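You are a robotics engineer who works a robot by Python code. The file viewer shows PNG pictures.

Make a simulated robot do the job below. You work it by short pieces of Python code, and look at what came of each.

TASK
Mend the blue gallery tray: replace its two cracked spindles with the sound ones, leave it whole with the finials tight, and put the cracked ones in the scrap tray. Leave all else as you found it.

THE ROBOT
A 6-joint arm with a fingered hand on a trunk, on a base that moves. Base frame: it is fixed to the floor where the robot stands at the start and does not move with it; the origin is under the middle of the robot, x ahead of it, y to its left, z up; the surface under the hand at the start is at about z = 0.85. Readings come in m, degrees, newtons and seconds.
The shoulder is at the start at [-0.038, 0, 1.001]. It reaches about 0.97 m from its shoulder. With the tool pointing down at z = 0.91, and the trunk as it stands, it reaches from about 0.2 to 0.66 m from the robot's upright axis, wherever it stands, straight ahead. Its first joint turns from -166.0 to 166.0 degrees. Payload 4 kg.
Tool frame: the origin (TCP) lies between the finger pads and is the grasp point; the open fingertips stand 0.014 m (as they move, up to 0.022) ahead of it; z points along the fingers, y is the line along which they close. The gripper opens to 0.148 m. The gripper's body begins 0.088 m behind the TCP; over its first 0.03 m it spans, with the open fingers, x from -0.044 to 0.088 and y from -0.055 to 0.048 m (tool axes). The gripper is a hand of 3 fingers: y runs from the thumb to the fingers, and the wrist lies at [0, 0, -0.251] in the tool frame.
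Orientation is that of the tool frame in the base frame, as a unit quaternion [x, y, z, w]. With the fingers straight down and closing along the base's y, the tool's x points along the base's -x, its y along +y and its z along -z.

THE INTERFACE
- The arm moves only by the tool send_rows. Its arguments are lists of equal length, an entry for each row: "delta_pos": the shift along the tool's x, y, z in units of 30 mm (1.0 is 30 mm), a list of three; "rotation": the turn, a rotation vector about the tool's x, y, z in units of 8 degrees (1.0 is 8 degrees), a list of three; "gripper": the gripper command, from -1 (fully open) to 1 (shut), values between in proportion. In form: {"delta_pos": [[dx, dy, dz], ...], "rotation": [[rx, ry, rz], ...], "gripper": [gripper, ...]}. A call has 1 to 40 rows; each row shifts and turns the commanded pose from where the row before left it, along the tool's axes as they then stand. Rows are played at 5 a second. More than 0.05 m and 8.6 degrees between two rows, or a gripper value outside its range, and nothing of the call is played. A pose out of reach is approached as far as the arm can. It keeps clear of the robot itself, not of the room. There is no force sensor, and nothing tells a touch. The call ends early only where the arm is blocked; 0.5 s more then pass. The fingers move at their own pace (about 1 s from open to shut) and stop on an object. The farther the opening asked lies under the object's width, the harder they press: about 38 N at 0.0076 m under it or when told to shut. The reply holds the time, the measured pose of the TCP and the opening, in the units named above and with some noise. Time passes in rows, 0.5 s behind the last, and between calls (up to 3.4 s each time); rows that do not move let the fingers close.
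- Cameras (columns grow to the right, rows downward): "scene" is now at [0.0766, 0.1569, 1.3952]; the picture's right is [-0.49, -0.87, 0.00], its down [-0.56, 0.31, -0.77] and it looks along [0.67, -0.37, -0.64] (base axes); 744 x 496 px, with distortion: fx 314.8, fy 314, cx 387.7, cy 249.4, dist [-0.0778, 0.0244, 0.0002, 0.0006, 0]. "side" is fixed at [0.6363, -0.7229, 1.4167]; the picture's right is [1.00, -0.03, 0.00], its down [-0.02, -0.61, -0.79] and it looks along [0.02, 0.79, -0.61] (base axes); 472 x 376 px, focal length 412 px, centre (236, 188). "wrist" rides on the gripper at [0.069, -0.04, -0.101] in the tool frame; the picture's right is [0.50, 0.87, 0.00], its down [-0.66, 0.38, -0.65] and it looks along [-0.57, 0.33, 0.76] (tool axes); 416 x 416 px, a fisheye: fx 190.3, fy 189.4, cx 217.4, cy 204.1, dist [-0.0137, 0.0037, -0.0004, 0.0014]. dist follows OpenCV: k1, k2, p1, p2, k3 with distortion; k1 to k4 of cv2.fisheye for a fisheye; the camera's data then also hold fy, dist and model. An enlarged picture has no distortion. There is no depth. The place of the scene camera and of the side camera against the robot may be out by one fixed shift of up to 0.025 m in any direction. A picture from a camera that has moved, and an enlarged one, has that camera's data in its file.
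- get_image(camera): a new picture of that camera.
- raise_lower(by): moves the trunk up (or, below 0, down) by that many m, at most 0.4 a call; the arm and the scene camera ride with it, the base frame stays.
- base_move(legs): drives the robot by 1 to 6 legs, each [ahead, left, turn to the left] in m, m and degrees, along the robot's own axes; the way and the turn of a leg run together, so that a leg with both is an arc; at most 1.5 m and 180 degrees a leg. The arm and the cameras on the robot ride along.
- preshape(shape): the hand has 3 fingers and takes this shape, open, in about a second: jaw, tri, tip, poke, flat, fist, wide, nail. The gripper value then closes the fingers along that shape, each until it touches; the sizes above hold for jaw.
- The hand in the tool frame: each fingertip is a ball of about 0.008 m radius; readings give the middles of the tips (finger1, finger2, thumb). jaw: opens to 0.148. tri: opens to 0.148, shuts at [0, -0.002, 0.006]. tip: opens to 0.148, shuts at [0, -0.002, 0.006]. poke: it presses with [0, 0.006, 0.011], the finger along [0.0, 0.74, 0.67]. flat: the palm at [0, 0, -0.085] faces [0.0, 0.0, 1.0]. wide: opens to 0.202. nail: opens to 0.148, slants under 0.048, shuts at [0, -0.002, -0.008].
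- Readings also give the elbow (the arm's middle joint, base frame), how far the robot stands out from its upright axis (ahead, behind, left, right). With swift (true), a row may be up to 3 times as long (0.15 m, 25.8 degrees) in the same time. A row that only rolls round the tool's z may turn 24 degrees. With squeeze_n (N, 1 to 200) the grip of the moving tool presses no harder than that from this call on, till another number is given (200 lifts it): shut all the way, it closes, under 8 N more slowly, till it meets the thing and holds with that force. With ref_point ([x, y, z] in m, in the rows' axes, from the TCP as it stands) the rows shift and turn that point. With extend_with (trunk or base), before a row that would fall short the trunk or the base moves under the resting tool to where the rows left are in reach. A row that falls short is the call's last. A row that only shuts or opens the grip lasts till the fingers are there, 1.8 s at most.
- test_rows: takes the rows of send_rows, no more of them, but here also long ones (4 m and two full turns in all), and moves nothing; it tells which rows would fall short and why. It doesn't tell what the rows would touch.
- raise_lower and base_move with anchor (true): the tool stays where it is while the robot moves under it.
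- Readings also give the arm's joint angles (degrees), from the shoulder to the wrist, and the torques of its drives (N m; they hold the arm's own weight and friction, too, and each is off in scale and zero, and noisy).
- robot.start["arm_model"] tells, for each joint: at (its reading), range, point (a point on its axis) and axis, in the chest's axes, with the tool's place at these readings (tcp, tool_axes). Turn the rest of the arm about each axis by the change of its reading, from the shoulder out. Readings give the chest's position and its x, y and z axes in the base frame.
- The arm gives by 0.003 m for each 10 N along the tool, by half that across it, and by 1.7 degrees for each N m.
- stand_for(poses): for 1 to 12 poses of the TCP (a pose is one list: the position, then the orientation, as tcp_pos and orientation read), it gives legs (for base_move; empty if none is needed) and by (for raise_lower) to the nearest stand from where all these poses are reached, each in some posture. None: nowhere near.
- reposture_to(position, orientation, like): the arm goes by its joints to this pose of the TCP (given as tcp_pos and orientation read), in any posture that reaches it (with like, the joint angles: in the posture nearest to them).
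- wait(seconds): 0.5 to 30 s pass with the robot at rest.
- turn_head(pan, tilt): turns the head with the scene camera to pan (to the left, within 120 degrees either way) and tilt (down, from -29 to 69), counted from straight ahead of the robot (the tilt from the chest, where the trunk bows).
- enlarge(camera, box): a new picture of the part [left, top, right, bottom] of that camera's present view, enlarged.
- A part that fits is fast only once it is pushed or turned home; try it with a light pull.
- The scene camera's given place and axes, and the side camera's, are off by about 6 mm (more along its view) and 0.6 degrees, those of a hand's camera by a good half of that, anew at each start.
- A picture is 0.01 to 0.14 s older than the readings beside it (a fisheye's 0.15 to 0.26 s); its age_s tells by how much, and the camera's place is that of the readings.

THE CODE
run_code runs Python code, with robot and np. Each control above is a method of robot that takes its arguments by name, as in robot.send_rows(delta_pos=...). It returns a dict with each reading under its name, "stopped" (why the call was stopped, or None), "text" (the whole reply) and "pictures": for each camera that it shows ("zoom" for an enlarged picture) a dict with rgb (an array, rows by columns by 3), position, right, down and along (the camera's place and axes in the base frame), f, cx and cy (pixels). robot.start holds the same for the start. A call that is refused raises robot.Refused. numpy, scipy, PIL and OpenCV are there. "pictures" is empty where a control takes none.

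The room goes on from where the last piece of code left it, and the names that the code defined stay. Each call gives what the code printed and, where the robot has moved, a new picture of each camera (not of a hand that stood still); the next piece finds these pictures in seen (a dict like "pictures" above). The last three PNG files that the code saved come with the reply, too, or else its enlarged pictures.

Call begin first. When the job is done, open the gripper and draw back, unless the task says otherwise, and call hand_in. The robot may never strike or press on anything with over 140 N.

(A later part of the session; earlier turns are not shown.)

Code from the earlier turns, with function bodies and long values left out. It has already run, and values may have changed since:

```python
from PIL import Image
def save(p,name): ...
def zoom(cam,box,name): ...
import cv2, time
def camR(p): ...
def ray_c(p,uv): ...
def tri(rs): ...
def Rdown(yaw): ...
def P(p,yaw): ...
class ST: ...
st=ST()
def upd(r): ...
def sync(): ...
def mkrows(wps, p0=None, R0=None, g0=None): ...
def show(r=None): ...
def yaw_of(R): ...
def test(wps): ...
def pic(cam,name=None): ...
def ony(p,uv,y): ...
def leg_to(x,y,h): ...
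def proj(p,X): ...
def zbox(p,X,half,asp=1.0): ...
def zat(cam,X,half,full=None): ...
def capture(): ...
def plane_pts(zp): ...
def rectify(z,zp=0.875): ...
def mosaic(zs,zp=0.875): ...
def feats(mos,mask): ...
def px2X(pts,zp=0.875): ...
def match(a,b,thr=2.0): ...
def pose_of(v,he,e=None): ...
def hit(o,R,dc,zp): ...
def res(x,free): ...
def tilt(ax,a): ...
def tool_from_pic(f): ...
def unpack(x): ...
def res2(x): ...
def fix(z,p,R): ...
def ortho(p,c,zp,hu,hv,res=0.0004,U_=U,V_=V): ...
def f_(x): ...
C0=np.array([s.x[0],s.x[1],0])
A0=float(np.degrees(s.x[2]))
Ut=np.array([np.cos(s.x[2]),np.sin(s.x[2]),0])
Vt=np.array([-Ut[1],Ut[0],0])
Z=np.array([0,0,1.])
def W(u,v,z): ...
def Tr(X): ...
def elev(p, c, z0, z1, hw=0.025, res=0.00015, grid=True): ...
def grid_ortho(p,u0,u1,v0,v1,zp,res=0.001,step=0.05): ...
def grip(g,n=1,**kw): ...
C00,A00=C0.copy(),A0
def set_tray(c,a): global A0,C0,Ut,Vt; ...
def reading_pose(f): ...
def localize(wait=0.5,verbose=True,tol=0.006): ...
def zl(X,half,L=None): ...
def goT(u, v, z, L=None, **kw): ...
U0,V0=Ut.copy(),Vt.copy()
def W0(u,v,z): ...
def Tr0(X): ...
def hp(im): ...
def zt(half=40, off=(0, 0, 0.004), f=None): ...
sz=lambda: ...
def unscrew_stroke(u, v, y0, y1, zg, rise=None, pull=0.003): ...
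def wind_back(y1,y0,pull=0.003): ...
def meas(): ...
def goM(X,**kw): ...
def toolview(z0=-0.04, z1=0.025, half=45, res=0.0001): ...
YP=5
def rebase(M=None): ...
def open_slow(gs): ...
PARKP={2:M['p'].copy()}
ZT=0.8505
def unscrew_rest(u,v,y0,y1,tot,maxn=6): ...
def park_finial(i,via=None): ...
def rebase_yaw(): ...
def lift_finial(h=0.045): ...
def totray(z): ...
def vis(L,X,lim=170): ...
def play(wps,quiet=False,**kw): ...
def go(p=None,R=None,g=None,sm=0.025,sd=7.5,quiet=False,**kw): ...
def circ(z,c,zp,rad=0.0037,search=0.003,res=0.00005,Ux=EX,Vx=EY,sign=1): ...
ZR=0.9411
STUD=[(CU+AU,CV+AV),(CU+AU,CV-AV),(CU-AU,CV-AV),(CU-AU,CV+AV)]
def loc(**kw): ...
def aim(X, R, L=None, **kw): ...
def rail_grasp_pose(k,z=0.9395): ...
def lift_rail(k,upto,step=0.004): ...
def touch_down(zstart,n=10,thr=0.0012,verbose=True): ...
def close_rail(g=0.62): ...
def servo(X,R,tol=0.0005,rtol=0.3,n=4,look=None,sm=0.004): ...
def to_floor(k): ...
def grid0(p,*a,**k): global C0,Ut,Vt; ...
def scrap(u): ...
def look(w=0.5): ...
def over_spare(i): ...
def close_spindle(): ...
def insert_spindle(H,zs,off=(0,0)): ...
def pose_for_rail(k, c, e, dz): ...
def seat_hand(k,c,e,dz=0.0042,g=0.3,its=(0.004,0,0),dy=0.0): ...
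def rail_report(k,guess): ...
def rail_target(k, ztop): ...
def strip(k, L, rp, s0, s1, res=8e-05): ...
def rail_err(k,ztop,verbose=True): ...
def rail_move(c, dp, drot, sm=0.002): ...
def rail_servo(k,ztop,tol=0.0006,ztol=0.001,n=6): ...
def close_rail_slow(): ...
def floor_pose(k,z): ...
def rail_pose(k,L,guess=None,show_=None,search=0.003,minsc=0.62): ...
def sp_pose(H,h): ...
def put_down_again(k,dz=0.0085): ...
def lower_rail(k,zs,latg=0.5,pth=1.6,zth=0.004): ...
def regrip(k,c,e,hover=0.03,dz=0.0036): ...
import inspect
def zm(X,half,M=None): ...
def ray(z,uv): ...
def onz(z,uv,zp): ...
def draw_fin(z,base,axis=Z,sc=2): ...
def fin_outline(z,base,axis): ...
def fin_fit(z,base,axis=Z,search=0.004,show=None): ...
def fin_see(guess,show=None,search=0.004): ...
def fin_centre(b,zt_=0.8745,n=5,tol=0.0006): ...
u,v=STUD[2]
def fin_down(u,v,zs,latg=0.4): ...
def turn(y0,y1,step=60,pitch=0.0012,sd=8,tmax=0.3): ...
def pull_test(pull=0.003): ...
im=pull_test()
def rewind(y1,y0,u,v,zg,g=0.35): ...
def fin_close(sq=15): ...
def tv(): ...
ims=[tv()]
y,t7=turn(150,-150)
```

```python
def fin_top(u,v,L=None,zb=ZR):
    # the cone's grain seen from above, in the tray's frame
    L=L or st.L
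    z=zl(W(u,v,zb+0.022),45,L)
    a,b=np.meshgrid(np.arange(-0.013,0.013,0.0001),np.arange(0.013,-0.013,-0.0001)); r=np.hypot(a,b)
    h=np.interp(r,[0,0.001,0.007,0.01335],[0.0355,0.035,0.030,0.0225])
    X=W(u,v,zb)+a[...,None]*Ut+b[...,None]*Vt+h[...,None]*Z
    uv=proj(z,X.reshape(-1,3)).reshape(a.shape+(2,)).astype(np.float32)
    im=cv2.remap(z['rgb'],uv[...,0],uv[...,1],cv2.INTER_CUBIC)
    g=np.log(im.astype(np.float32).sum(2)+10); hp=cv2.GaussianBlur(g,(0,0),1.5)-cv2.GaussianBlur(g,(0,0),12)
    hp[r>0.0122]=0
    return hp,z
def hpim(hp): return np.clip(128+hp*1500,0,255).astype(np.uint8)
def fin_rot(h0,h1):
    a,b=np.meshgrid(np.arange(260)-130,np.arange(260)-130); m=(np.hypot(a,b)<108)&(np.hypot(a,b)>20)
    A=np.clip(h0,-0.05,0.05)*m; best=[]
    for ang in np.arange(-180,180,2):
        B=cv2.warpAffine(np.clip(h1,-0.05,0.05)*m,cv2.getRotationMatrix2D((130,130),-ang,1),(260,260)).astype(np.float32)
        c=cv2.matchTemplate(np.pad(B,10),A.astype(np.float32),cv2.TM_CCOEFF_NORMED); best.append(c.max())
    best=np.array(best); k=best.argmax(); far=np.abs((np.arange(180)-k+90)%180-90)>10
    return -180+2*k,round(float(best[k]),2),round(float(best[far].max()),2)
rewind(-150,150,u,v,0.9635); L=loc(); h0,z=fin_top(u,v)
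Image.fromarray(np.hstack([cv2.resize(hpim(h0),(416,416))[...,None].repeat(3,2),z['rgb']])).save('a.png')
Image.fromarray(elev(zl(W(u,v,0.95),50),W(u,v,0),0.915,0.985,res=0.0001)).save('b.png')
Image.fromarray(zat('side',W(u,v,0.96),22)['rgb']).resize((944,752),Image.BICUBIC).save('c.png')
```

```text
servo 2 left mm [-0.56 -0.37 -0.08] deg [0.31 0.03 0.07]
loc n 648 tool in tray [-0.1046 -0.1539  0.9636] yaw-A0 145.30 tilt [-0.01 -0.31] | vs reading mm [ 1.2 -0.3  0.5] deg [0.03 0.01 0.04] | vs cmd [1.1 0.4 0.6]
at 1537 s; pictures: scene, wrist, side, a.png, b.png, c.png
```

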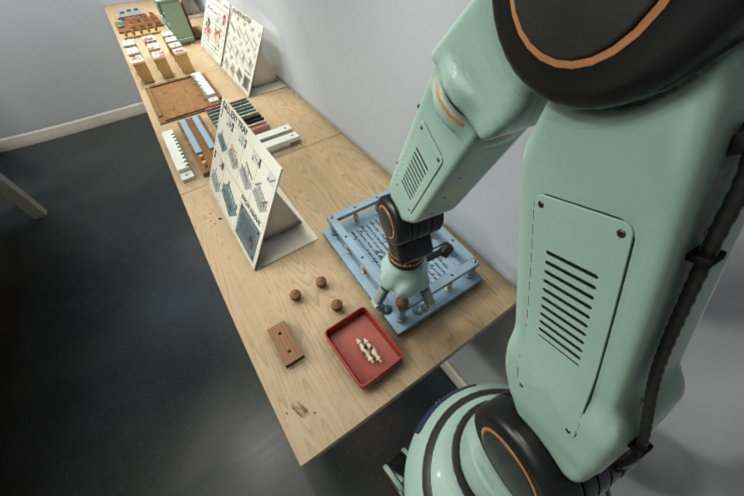

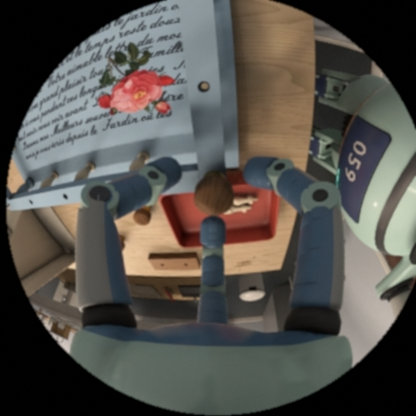

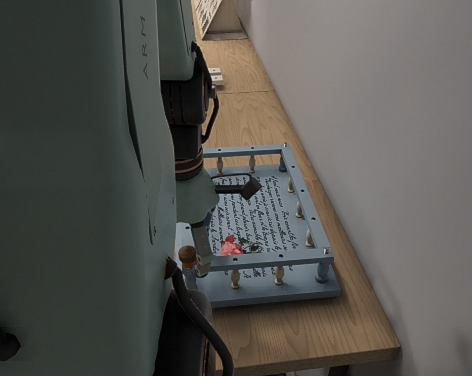

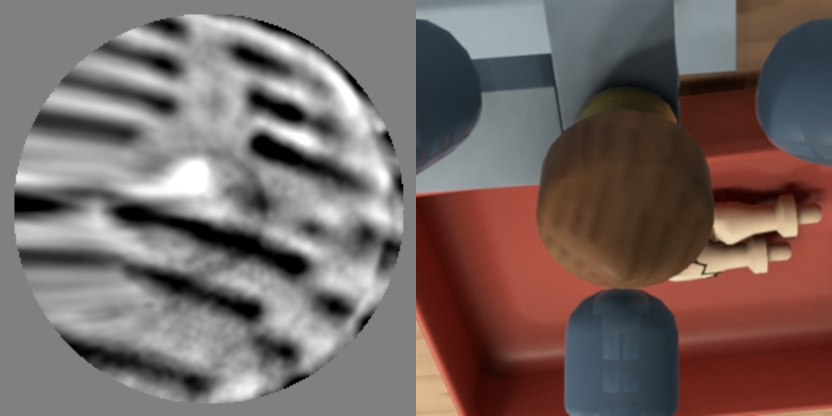

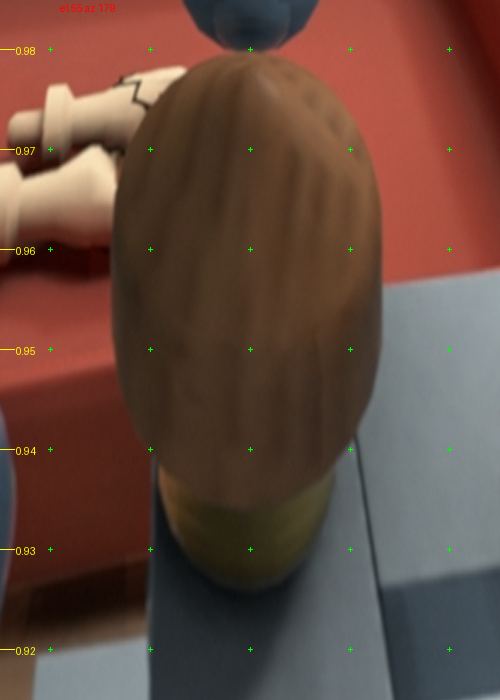

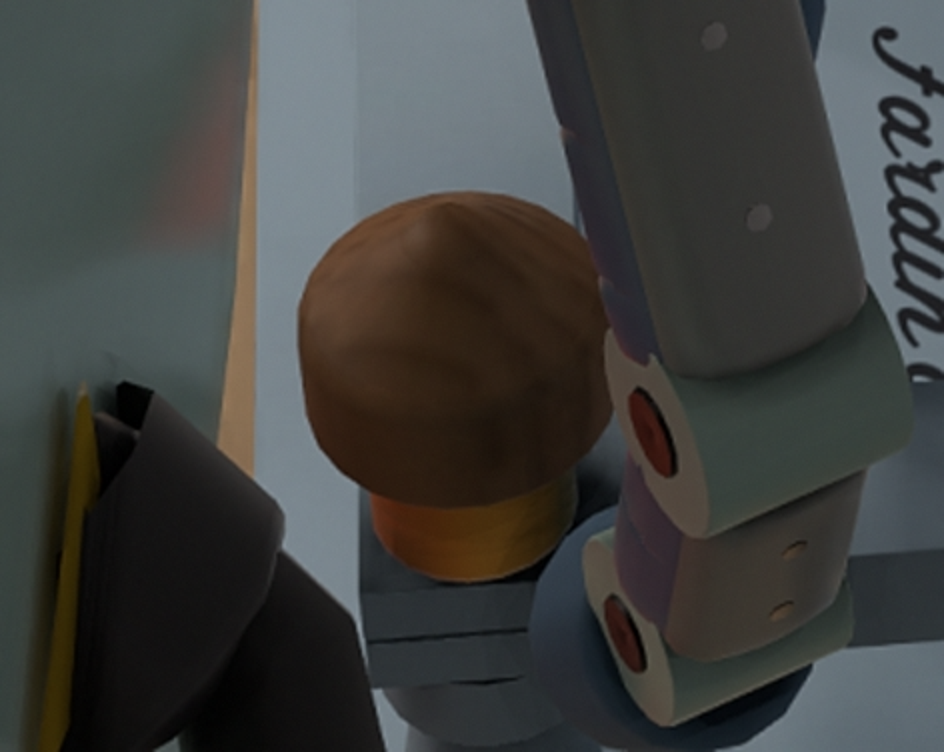

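```python
fin_close(15); L=loc(verbose=False); hp=[fin_top(u,v)[0]]; print(fin_rot(h0,hp[0]))
y=150
for k in range(4):
    y,t7=turn(y,y-30,step=30); L=loc(verbose=False); hp.append(fin_top(u,v)[0]); print(y,'finial turned',fin_rot(hp[-2],hp[-1]),'total',fin_rot(h0,hp[-1]),'tray',round(L['tray'][1],2),np.round(L['t'],4),st.r['fingertips'])
Image.fromarray(np.hstack([hpim(h) for h in hp])).save('a.png')
```

```text
(np.int64(0), 0.96, 0.21)
   (yaw,tau7,lag,z,op) [(120, 0.04, 0.2, np.float64(0.9616), 0.0241)]
120.0 finial turned (np.int64(-28), 0.77, 0.23) total (np.int64(-28), 0.77, 0.26) tray 4.62 [-0.1044 -0.154   0.9629] [[0.0153, 0.0088, 0.0051], [-0.0161, 0.0094, 0.0051], [-0.0003, -0.0183, 0.005]]
   (yaw,tau7,lag,z,op) [(90, 0.06, -0.1, np.float64(0.9615), 0.0241)]
90.0 finial turned (np.int64(-30), 0.84, 0.2) total (np.int64(-60), 0.7, 0.23) tray 4.56 [-0.1046 -0.1542  0.9628] [[0.016, 0.0094, 0.0049], [-0.0161, 0.0094, 0.0051], [-0.0003, -0.0183, 0.005]]
   (yaw,tau7,lag,z,op) [(60, 0.06, -0.1, np.float64(0.9632), 0.0241)]
60.0 finial turned (np.int64(-30), 0.88, 0.21) total (np.int64(-90), 0.73, 0.3) tray 4.48 [-0.1048 -0.1546  0.963 ] [[0.016, 0.0094, 0.0049], [-0.0161, 0.0094, 0.0051], [-0.0003, -0.0183, 0.005]]
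   (yaw,tau7,lag,z,op) [(30, 0.02, -0.1, np.float64(0.9632), 0.0241)]
30.0 finial turned (np.int64(-30), 0.83, 0.23) total (np.int64(-120), 0.62, 0.3) tray 4.44 [-0.1048 -0.1547  0.9625] [[0.016, 0.0094, 0.0049], [-0.0161, 0.0094, 0.0051], [-0.0003, -0.0183, 0.005]]
at 1547 s; pictures: scene, wrist, side, a.png
```

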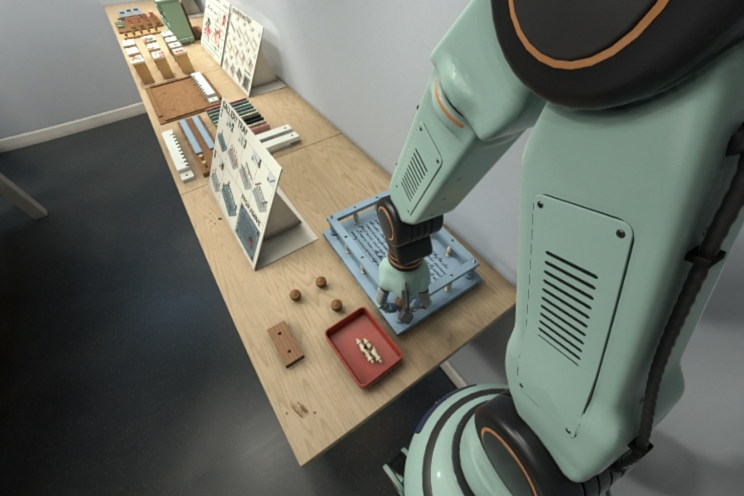

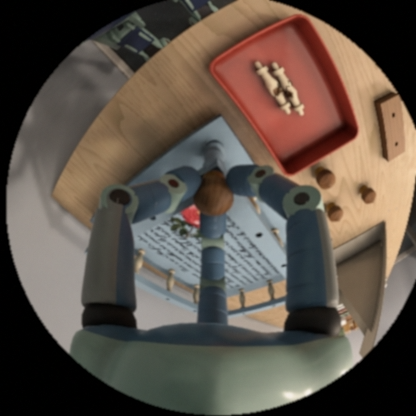

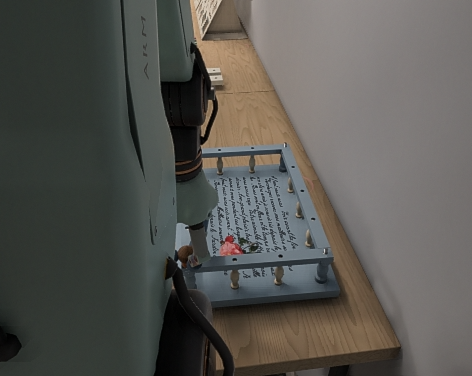

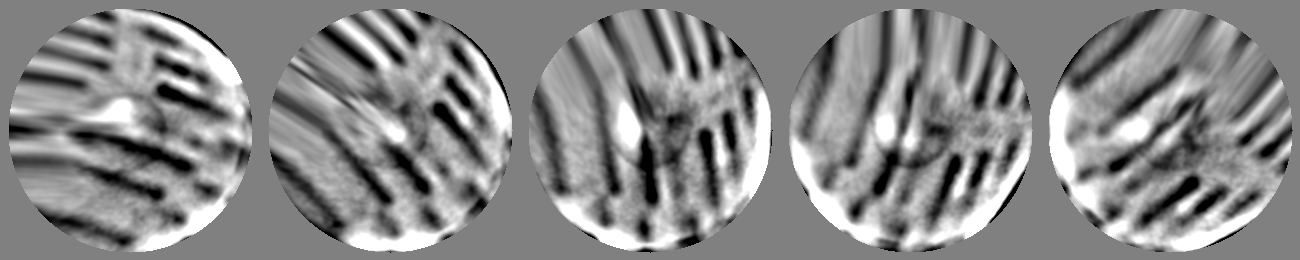

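```python
def turn_watch(u,v,y,yend,step=30,stop=2):
    L=loc(verbose=False); hp=[fin_top(u,v)[0]]; tot=0; ns=0; a0=L['tray'][1]
    while y>yend+1:
        d=min(step,y-yend); r=play([(st.cp-Z*0.0012*d/360*(ns==0),Rdown(y-d),None,0.01,8)],quiet=True); y-=d
        L=localize(verbose=False)
        if L is None: L=meas()
        hp.append(fin_top(u,v,L)[0]); a,s1,s2=fin_rot(hp[-2],hp[-1]); tot+=a
        ta=L['tray'][1] if 'tray' in L else np.nan
        print('yaw %d finial turned %d (%.2f/%.2f) tau7 %.2f tray %.2f'%(y,a,s1,s2,r['joint torques'][6],ta),np.round(Tr(L['p']),4),'op',st.op,'tips z',[t[2] for t in st.r['fingertips']])
        if abs(a)<d*0.5: ns+=1
        if ns>=stop or abs(ta-a0)>1.5: break
    Image.fromarray(np.hstack([cv2.resize(hpim(h),(160,160)) for h in hp])).save('a.png')
    return y,tot,ns
y,tot,ns=turn_watch(u,v,30,-150); print(y,tot,ns)
```

```text
yaw 0 finial turned -28 (0.81/0.18) tau7 0.05 tray 4.52 [-0.1046 -0.1549  0.9622] op 0.024 tips z [0.0049, 0.0051, 0.005]
yaw -30 finial turned -28 (0.76/0.22) tau7 0.10 tray 4.63 [-0.1046 -0.1549  0.9624] op 0.0244 tips z [0.0053, 0.0051, 0.005]
yaw -60 finial turned -28 (0.81/0.27) tau7 0.15 tray 4.55 [-0.1049 -0.155   0.9623] op 0.0247 tips z [0.0058, 0.005, 0.005]
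yaw -90 finial turned -26 (0.88/0.20) tau7 0.24 tray 4.71 [-0.1051 -0.1539  0.9626] op 0.0246 tips z [0.0057, 0.005, 0.005]
yaw -120 finial turned -26 (0.80/0.20) tau7 0.12 tray 4.60 [-0.1047 -0.1543  0.9627] op 0.0243 tips z [0.0032, 0.005, 0.0052]
yaw -150 finial turned -2 (0.61/0.17) tau7 0.16 tray 4.69 [-0.1072 -0.1555  0.9637] op 0.0248 tips z [0.0052, 0.0045, 0.0052]
-150 -138 1
at 1558 s; pictures: scene, wrist, side, a.png
```

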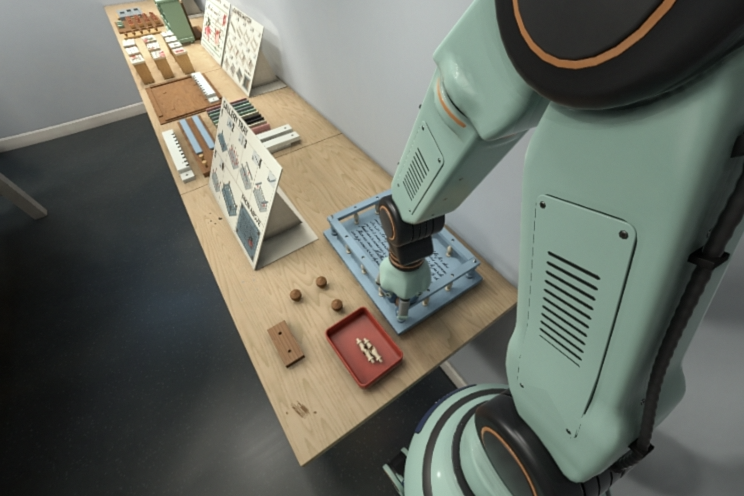

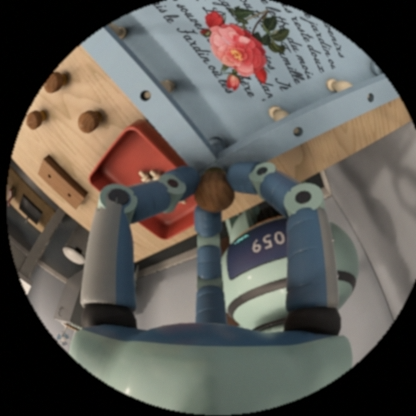

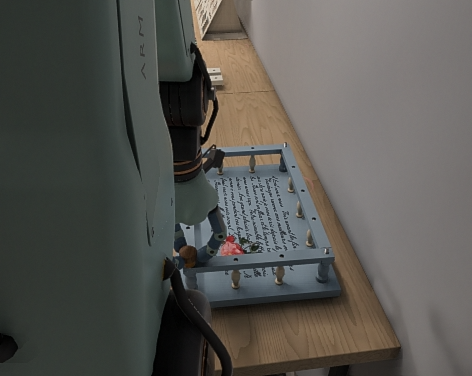

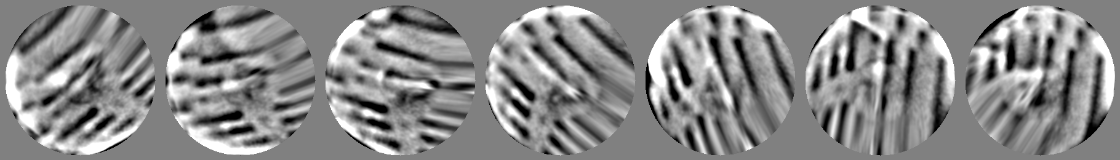

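```python
rewind(-150,-60,u,v,0.963); L=loc(); hA,_=fin_top(u,v)
fin_close(22)
y,tot,ns=turn_watch(u,v,-60,-120,step=15,stop=2); print(y,tot,ns)
rewind(y,-60,u,v,0.963); L=loc(); hB,_=fin_top(u,v); print('net',fin_rot(hA,hB))
Image.fromarray(np.hstack([hpim(hA),hpim(hB)])).save('b.png')
```

```text
servo 1 left mm [0.11 0.71 0.63] deg [ 0.18 -0.19 -0.04]
loc n 277 tool in tray [-0.1054 -0.1549  0.9625] yaw-A0 -64.73 tilt [-0.24 -0.16] | vs reading mm [0.6 0.  0.8] deg [ 0.06 -0.07  0.03] | vs cmd [-0.  -0.5 -0.1]
yaw -75 finial turned 0 (0.91/0.17) tau7 0.19 tray 4.63 [-0.1052 -0.1557  0.9617] op 0.0227 tips z [0.0056, 0.0054, 0.0051]
yaw -90 finial turned -6 (0.84/0.18) tau7 0.28 tray 4.62 [-0.1057 -0.1546  0.9623] op 0.0221 tips z [0.0052, 0.005, 0.0051]
-90 -6 2
servo 1 left mm [0.23 0.61 0.18] deg [ 0.19 -0.26 -0.2 ]
loc n 283 tool in tray [-0.1055 -0.1548  0.9628] yaw-A0 -64.45 tilt [-0.25 -0.18] | vs reading mm [ 0.9  0.3 -0.2] deg [ 0.03 -0.09  0.04] | vs cmd [-0.5 -0.6  0.1]
net (np.int64(-6), 0.91, 0.16)
at 1578 s; pictures: scene, wrist, side, a.png, b.png
```

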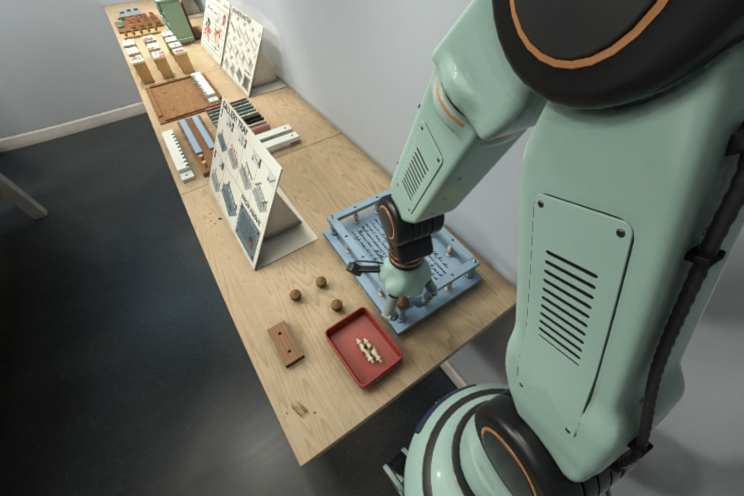

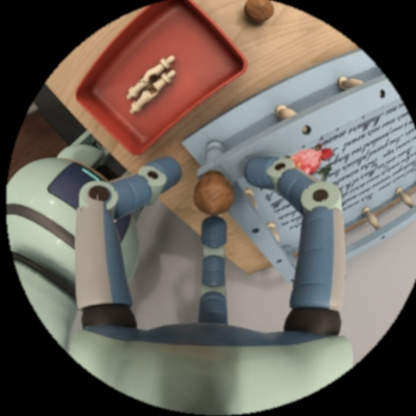

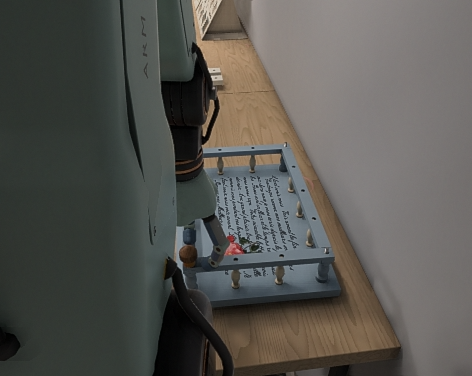

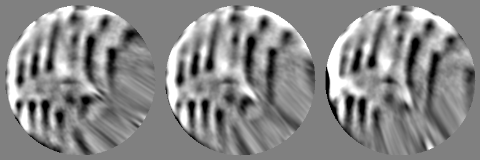

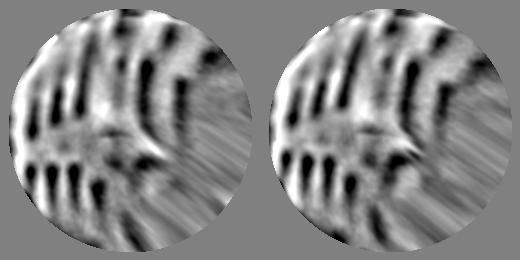

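```python
hA=hB
fin_close(22)
y,tot,ns=turn_watch(u,v,-60,-135,step=15,stop=5); print(y,tot,ns)
rewind(y,-60,u,v,0.963); L=loc(); hB,_=fin_top(u,v); print('net',fin_rot(hA,hB))
Image.fromarray(np.hstack([hpim(hA),hpim(hB)])).save('b.png')
```

```text
yaw -75 finial turned 0 (0.87/0.19) tau7 0.14 tray 4.48 [-0.1046 -0.1556  0.9622] op 0.0225 tips z [0.006, 0.0048, 0.0052]
yaw -90 finial turned -12 (0.88/0.16) tau7 0.33 tray 4.61 [-0.1051 -0.1548  0.9624] op 0.0226 tips z [0.0054, 0.0055, 0.0052]
yaw -105 finial turned -2 (0.41/0.15) tau7 0.03 tray 5.35 [-0.1127 -0.1587  0.966 ] op 0.0017 tips z [-0.006, 0.0017, 0.0048]
yaw -120 finial turned 6 (0.27/0.26) tau7 0.01 tray 5.45 [-0.1159 -0.1583  0.9663] op 0.0013 tips z [-0.0052, 0.0014, 0.0035]
yaw -135 finial turned -2 (0.30/0.25) tau7 0.05 tray 5.88 [-0.1178 -0.1579  0.9657] op 0.0009 tips z [-0.0044, 0.0014, 0.0034]
-135 -10 4
yaw rebased 0.04
servo 2 left mm [-1.46  0.29  0.59] deg [ 0.19 -0.19 -0.5 ]
loc n 346 tool in tray [-0.1037 -0.1546  0.9625] yaw-A0 -58.71 tilt [-0.21 -0.17] | vs reading mm [ 4.2 -2.1  0.9] deg [0.03 0.07 0.75] | vs cmd [ 2.8 -1.   0.4]
net (np.int64(-14), 0.8, 0.19)
at 1599 s; pictures: scene, wrist, side, a.png, b.png
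```

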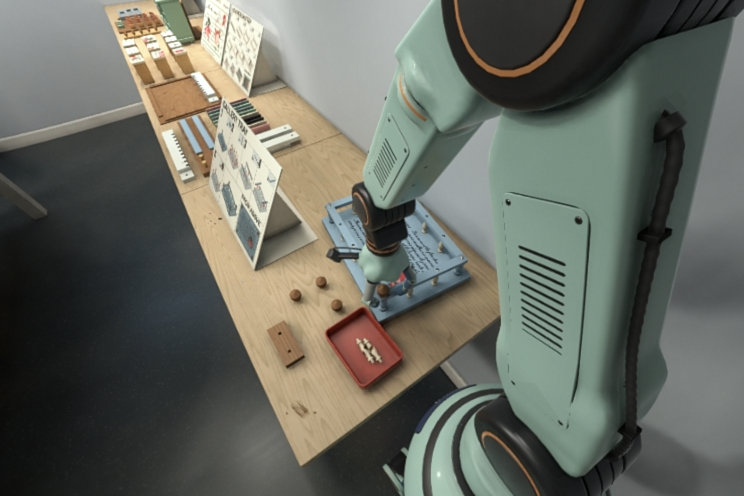

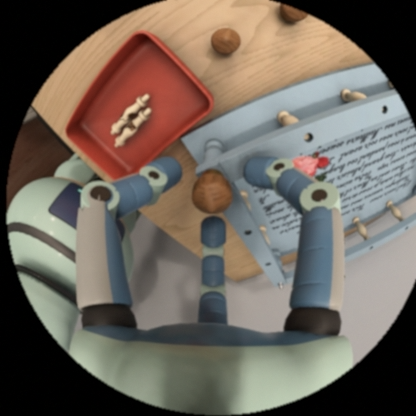

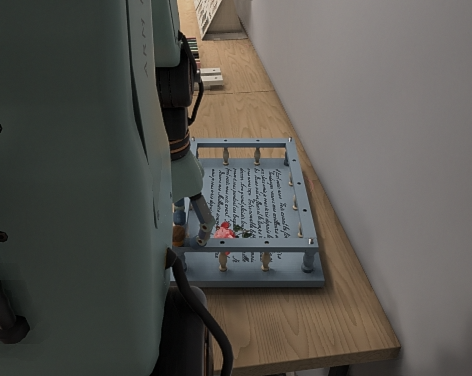

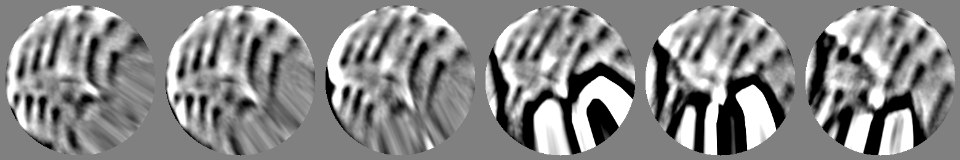

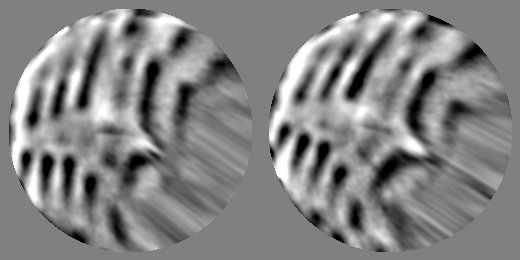

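```python
print('tray',L['tray'],'C00',C00,A00, 'C0',C0,A0)
go(st.cp+Z*0.06,None,sm=0.008,quiet=True)
go(None,Rdown(5),sd=12,quiet=True)
go(W(-0.03,-0.03,1.06),None,sm=0.015,quiet=True)
rebase(look()); L=loc(); set_tray(*L['tray']); L=loc(); print(L['tray'])
d=np.r_[L['tray'][0],0]-W0(0,0,0); print('offset from the original place (u,v)',d@U0,d@V0)
Image.fromarray(zat('scene',W(-0.1,-0.05,0.88),100)['rgb']).save('a.png')
Image.fromarray(zat('side',W(0,0,0.9),90)['rgb']).resize((944,752),Image.BICUBIC).save('b.png')
```

```text
tray (array([ 0.6655, -0.0998]), np.float64(-1.5104292176480438)) C00 [ 0.7114 -0.1244  0.    ] 5.031476245480813 C0 [ 0.6677 -0.1005  0.    ] -0.7591058115329474
loc n 1084 tool in tray [-0.0307 -0.0298  1.0616] yaw-A0 6.71 tilt [-0.25 -0.12] | vs reading mm [ 2.3 -1.8 -0. ] deg [ 0.07 -0.12  0.74] | vs cmd [ 2.3 -1.8 -0. ]
loc n 1099 tool in tray [-0.0304 -0.0295  1.0616] yaw-A0 6.70 tilt [-0.33 -0.22] | vs reading mm [ 0.3  0.3 -0.1] deg [-0.02 -0.03 -0.01] | vs cmd [ 0.3  0.3 -0.1]
(array([ 0.6655, -0.0994]), np.float64(-1.4918425520648673))
offset from the original place (u,v) -0.043602007141809423 0.029032031040681888
at 1606 s; pictures: scene, wrist, side, a.png, b.png
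```

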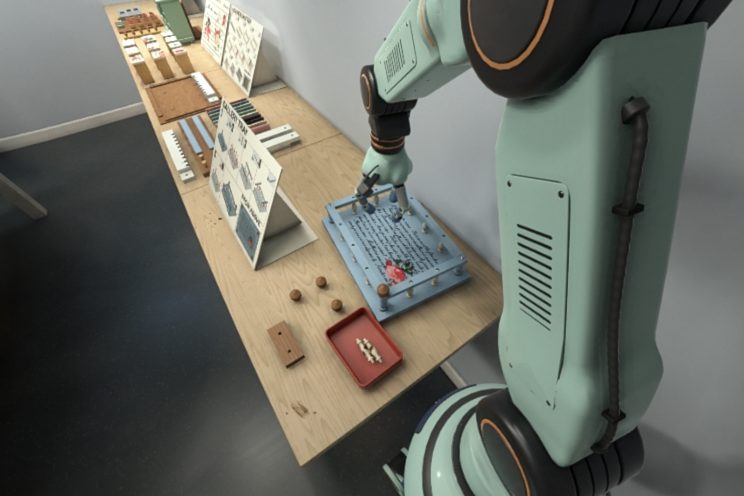

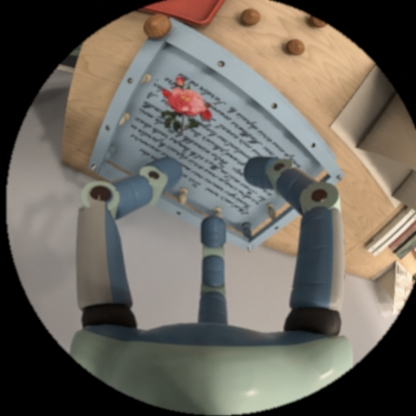

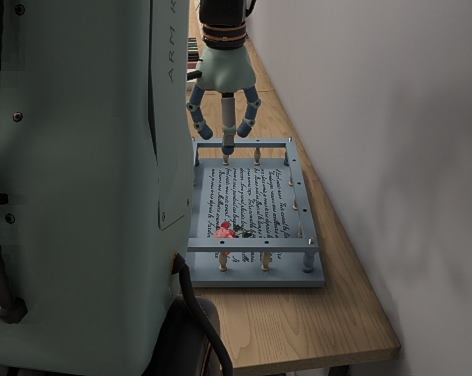

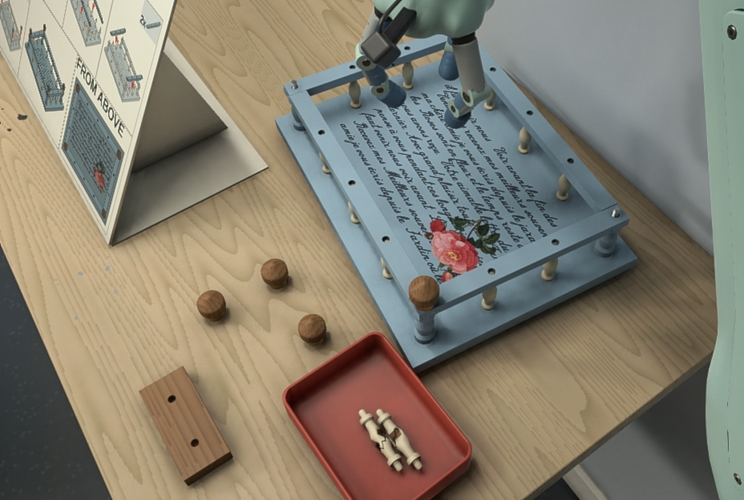

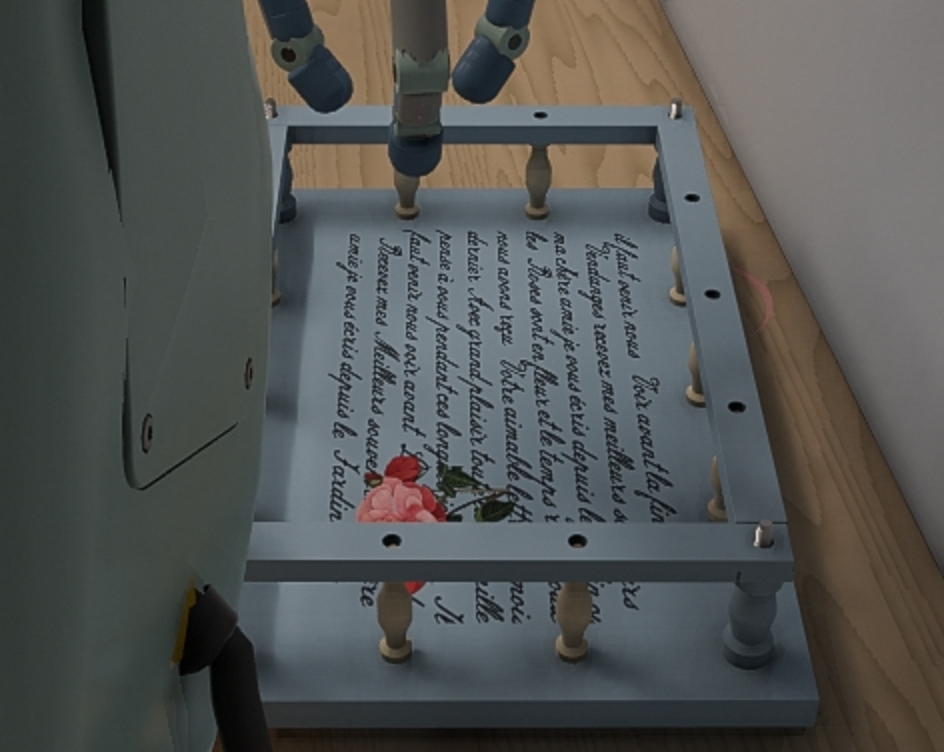

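```python
CW=np.array([0.668,-0.1335,0]); AW=4.6
def Wp(c,a,u,v,z):
    a=np.radians(a); return np.array([c[0]+u*np.cos(a)-v*np.sin(a),c[1]+u*np.sin(a)+v*np.cos(a),z])
u,v=STUD[2]
go(W(u,v,1.02),Rdown(5),sm=0.015,quiet=True); go(None,Rdown(120),sd=12,quiet=True)
rebase(look()); L=loc(); set_tray(*L['tray'])
go(W(u,v,0.99),None,sm=0.008,quiet=True)
L=servo(W(u,v,0.98),Rdown(120),tol=0.001,rtol=0.8,n=2)
L=servo(W(u,v,0.963),Rdown(120),tol=0.0008,rtol=0.8,n=3)
hA,_=fin_top(u,v)
fin_close(15); print(st.op)
tgt=Wp(CW,AW,u,v,0.963); d=(tgt-W(u,v,0.963))*[1,1,0]; print(d)
for k in range(3):
    go(st.cp+d/3,None,sm=0.002,quiet=True); L=localize(verbose=False)
    if L: set_tray(*L['tray']); print(L['tray'],st.op,st.r['joint torques'])
    if st.op<0.018: break
```

```text
loc n 588 tool in tray [-0.1042 -0.1552  1.0195] yaw-A0 121.63 tilt [-0.32 -0.42] | vs reading mm [-0.1  1.   0.2] deg [ 0.05 -0.04 -0.02] | vs cmd [-0.   1.   0.2]
servo 1 left mm [-0.54 -0.3  -0.44] deg [ 0.38 -0.3  -0.15]
servo 1 left mm [-0.02  0.27 -0.25] deg [ 0.38 -0.29 -0.12]
0.0233
[ 0.0189 -0.0441  0.    ]
(array([ 0.6666, -0.109 ]), np.float64(0.7837096964931085)) 0.0232 [2.53, -12.71, -1.21, -2.06, 0.06, 0.72, 0.14]
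(array([ 0.667 , -0.1189]), np.float64(2.9522031529637918)) 0.0233 [2.26, -11.76, -1.25, -1.68, -0.06, 0.81, 0.05]
(array([ 0.6675, -0.1289]), np.float64(4.950828664107841)) 0.0228 [2.62, -11.58, -1.22, -1.77, 0.02, 0.72, 0.07]
at 1628 s; pictures: scene, wrist, side, 5609_zoom.png, 5610_zoom.png, 5611_zoom.png
```

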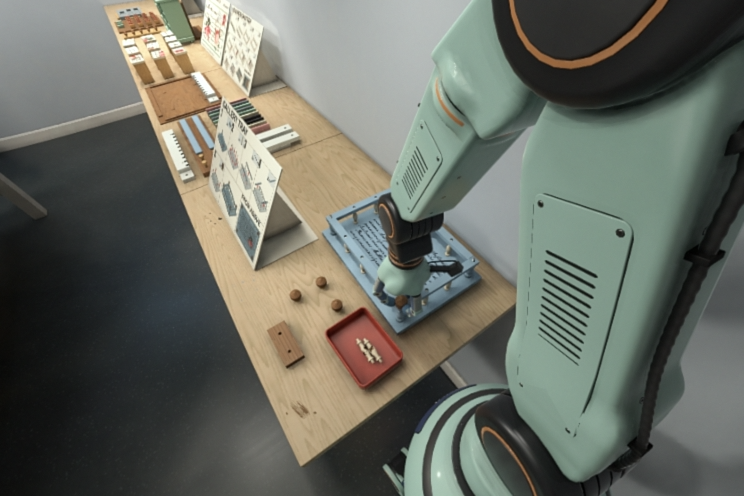

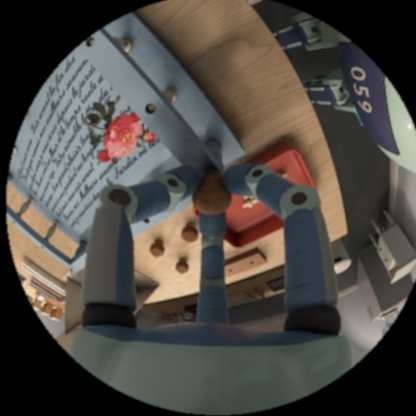

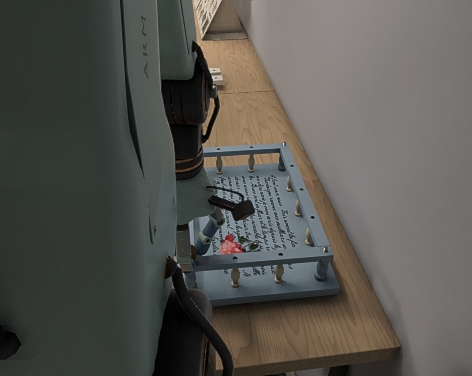

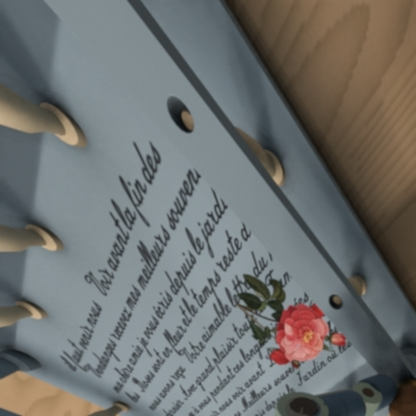

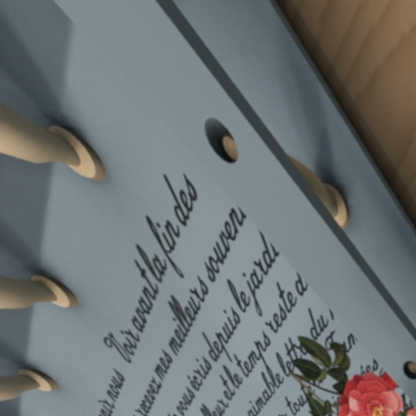

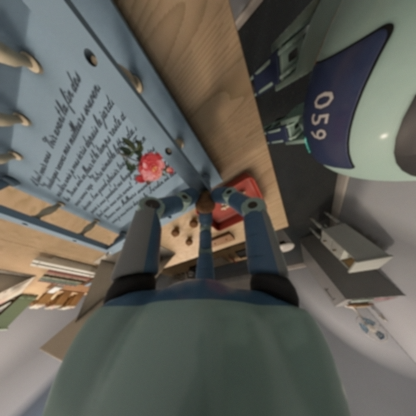

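```python
go(st.cp-d/np.linalg.norm(d)*0.0025,None,sm=0.001,quiet=True)
open_slow([0.7,0.6,0.5,0.4,0.38,0.38]); L=loc(); set_tray(*L['tray']); L=loc(verbose=False)
hB,_=fin_top(u,v); print('finial turned',fin_rot(hA,hB)); TOP={2:hB}
go(st.cp+Z*0.06,None,sm=0.008,quiet=True)
def fin_approach(i):
    go(st.cp*[1,1,0]+Z*1.03,None,sm=0.015,quiet=True)
    go(W0(-0.15,-0.05,1.03),None,sm=0.02,quiet=True); go(None,Rdown(YP),sd=12,quiet=True)
    go(PARKP[i]*[1,1,0]+Z*1.0,Rdown(YP),sm=0.02,quiet=True)
    rebase(look()); rebase_yaw(); go(PARKP[i]*[1,1,0]+Z*0.905,Rdown(YP),sm=0.012,quiet=True)
    M,b=fin_see(PARKP[i]*[1,1,0]+Z*ZT,'a.png',search=0.005)
    return b
PROF=[(0.009,0.0),(0.009,0.007),(0.0129,0.012),(0.0133,0.0225),(0.0072,0.030),(0.001,0.035)]
b=fin_approach(1)
```

```text
loc n 403 tool in tray [-0.1048 -0.1541  0.9647] yaw-A0 115.34 tilt [-0.34 -0.38] | vs reading mm [0.9 0.6 0.3] deg [-0.02 -0.08  0.18] | vs cmd [1.7 2.8 1.6]
finial turned (np.int64(0), 0.87, 0.2)
yaw rebased 0.01
   finial from TCP mm [  2.64  -1.87 -55.72] score 91 at [ 0.4676 -0.186   0.8505] tilt [-0.23 -0.24]
at 1643 s; pictures: scene, wrist, side, a.png
```

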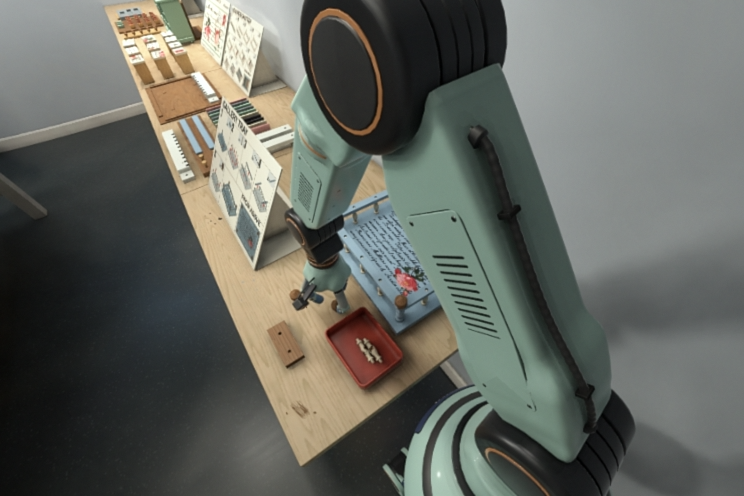

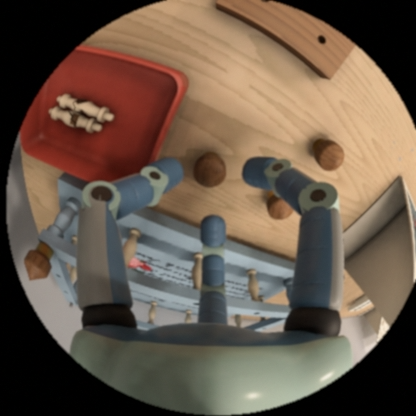

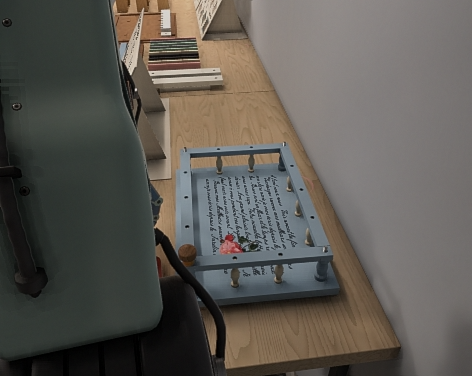

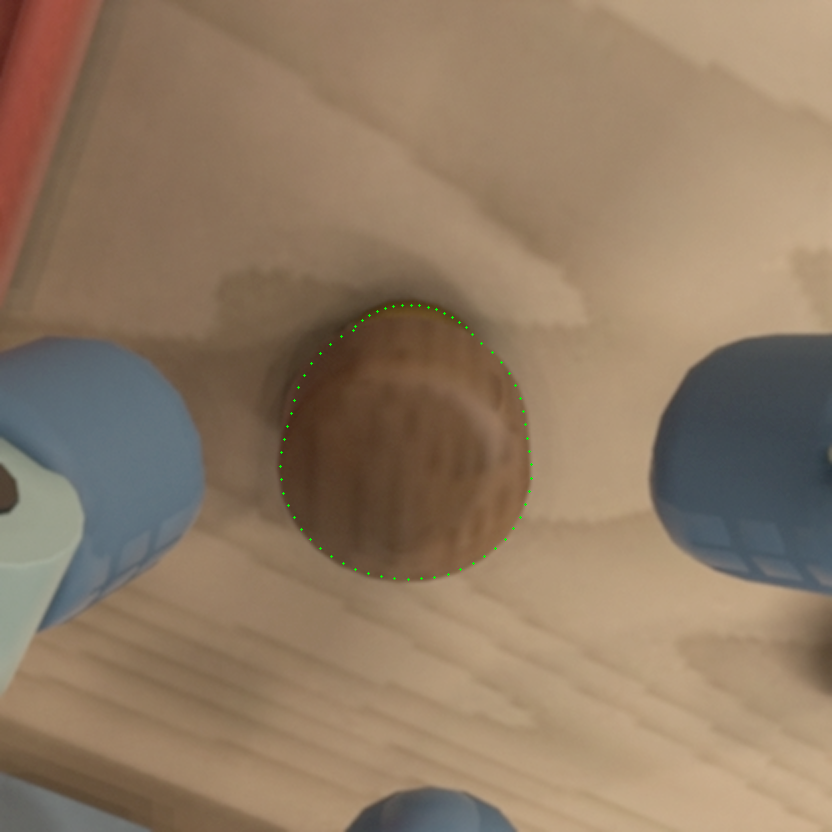

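```python
src=inspect.getsource(fin_fit).replace("np.tanh(np.linalg.norm(a,axis=1)/0.35).sum()","np.tanh(a.mean(1)/0.2).sum()")
exec(src)
def fin_lower(b,zg=0.8735):
    aim(b*[1,1,0]+Z*0.888,Rdown(YP),L=st.M,sm=0.005,quiet=True)
    M,b=fin_see(b)
    aim(b*[1,1,0]+Z*(zg+0.001),Rdown(YP),L=st.M,sm=0.003,quiet=True)
    return fin_centre(b,zg)
b=fin_lower(b)
```

```text
finial from TCP mm [ -0.06   1.77 -37.82] score 62 at [ 0.4691 -0.1855  0.8505] tilt [-0.27 -0.19]
   finial from TCP mm [ -0.26   0.84 -23.22] score 63 at [ 0.4669 -0.1873  0.8505] tilt [-0.06  0.2 ]
   finial from TCP mm [  0.13   0.   -23.74] score 61 at [ 0.4675 -0.1872  0.8505] tilt [-0.08  0.19]
at 1649 s; pictures: scene, wrist, side, a.png
```

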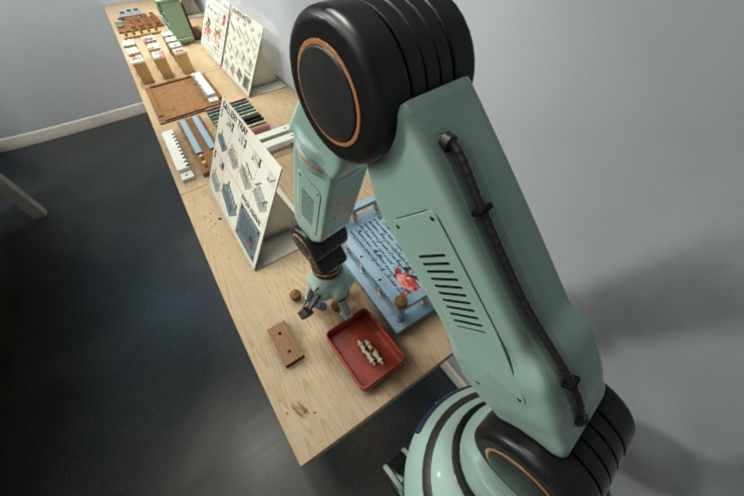

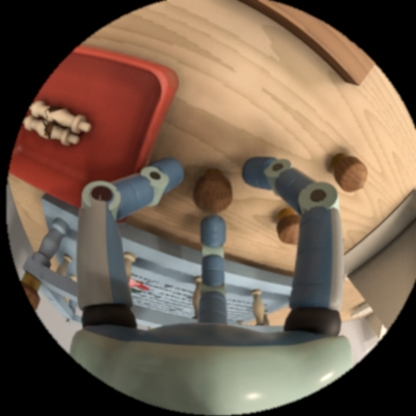

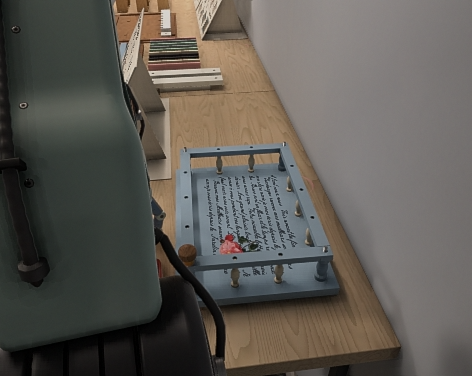

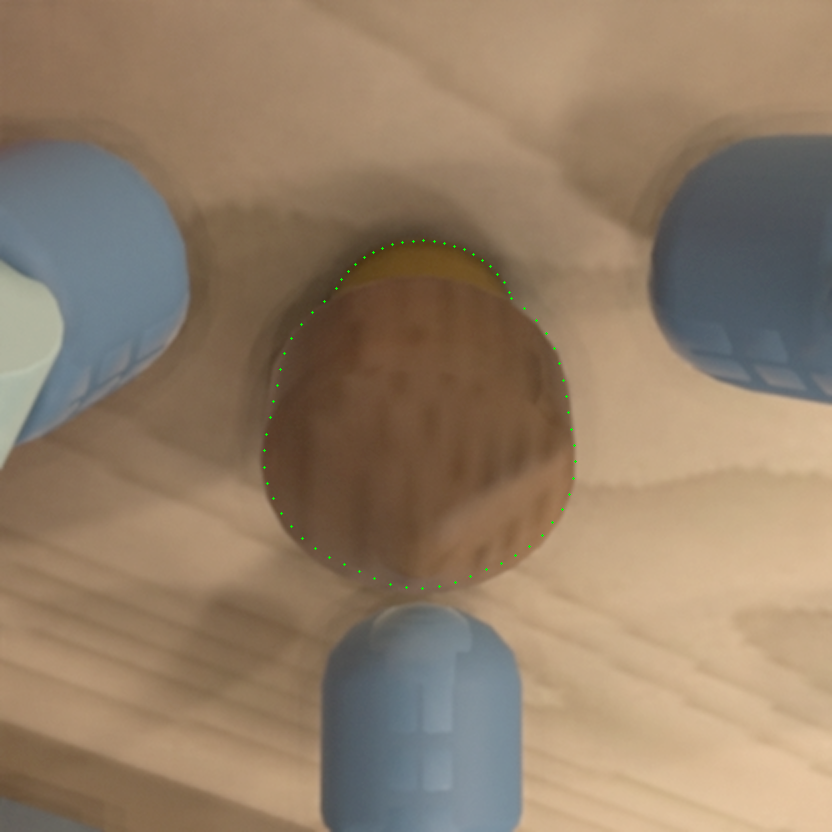

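```python
def fin_take():
    grip(0.55,4); grip(1.0,1,squeeze_n=3); grip(1.0,2,squeeze_n=6); r=grip(1.0,3,squeeze_n=10); print(r['opening'],r['fingertips'])
    if r['opening']<0.02: raise RuntimeError('bad grip')
    i0=toolview(-0.045,0.02)
    go(st.cp+Z*0.02,None,sm=0.004,quiet=True)
    go(st.cp*[1,1,0]+Z*1.025,None,sm=0.015,quiet=True)
    return i0
def fin_over(i,y0):
    u,v=STUD[i]
    rebase(look()); L=loc(); set_tray(*L['tray']); L=loc(verbose=False)
    goT(u,v,0.99,sm=0.008,quiet=True)
    L=servo(W(u,v,0.979),Rdown(y0),tol=0.0005,rtol=0.5,n=5); print(L['t'])
    Image.fromarray(toolview(-0.06,0.02,half=55)).save('a.png')
    Image.fromarray(np.hstack([cv2.resize(zat('side',W(u,v,0.96),22)['rgb'],(628,500)),zat('scene',W(u,v,0.96),22)['rgb']])).save('b.png')
i0=fin_take(); Image.fromarray(i0).save('c.png')
u,v=STUD[1]
go(W(0,-0.1,1.025),Rdown(YP),sm=0.015,quiet=True)
go(None,Rdown(85),sd=12,quiet=True)
go(W(u,v,1.02),None,sm=0.012)
fin_over(1,85)
```

```text
0.0236 [[0.016, 0.0085, 0.0058], [-0.017, 0.0098, 0.0045], [0.0003, -0.0182, 0.005]]
t 1664.0 p [ 0.7813 -0.2751  1.0196] err mm [-2.4 -0.3 -0.4] rot err [-0.31  0.34 -0.11] yaw 84.9 op 0.0232 q [40.6, 13.2, 0.0, 124.1, 4.4, 39.9, -123.0] tau [2.53, -13.78, -0.86, -4.76, -0.11, -0.09, 0.04]  
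loc n 241 tool in tray [ 0.1008 -0.1549  1.0201] yaw-A0 80.09 tilt [-0.17 -0.36] | vs reading mm [-0.8 -0.1  0.3] deg [ 0.01 -0.05  0.  ] | vs cmd [-0.8 -0.1  0.3]
servo 5 left mm [-0.45 -0.83 -0.41] deg [ 0.04 -0.04  0.13]
[ 0.1046 -0.1534  0.9794]
at 1672 s; pictures: scene, wrist, side, c.png, a.png, b.png
```

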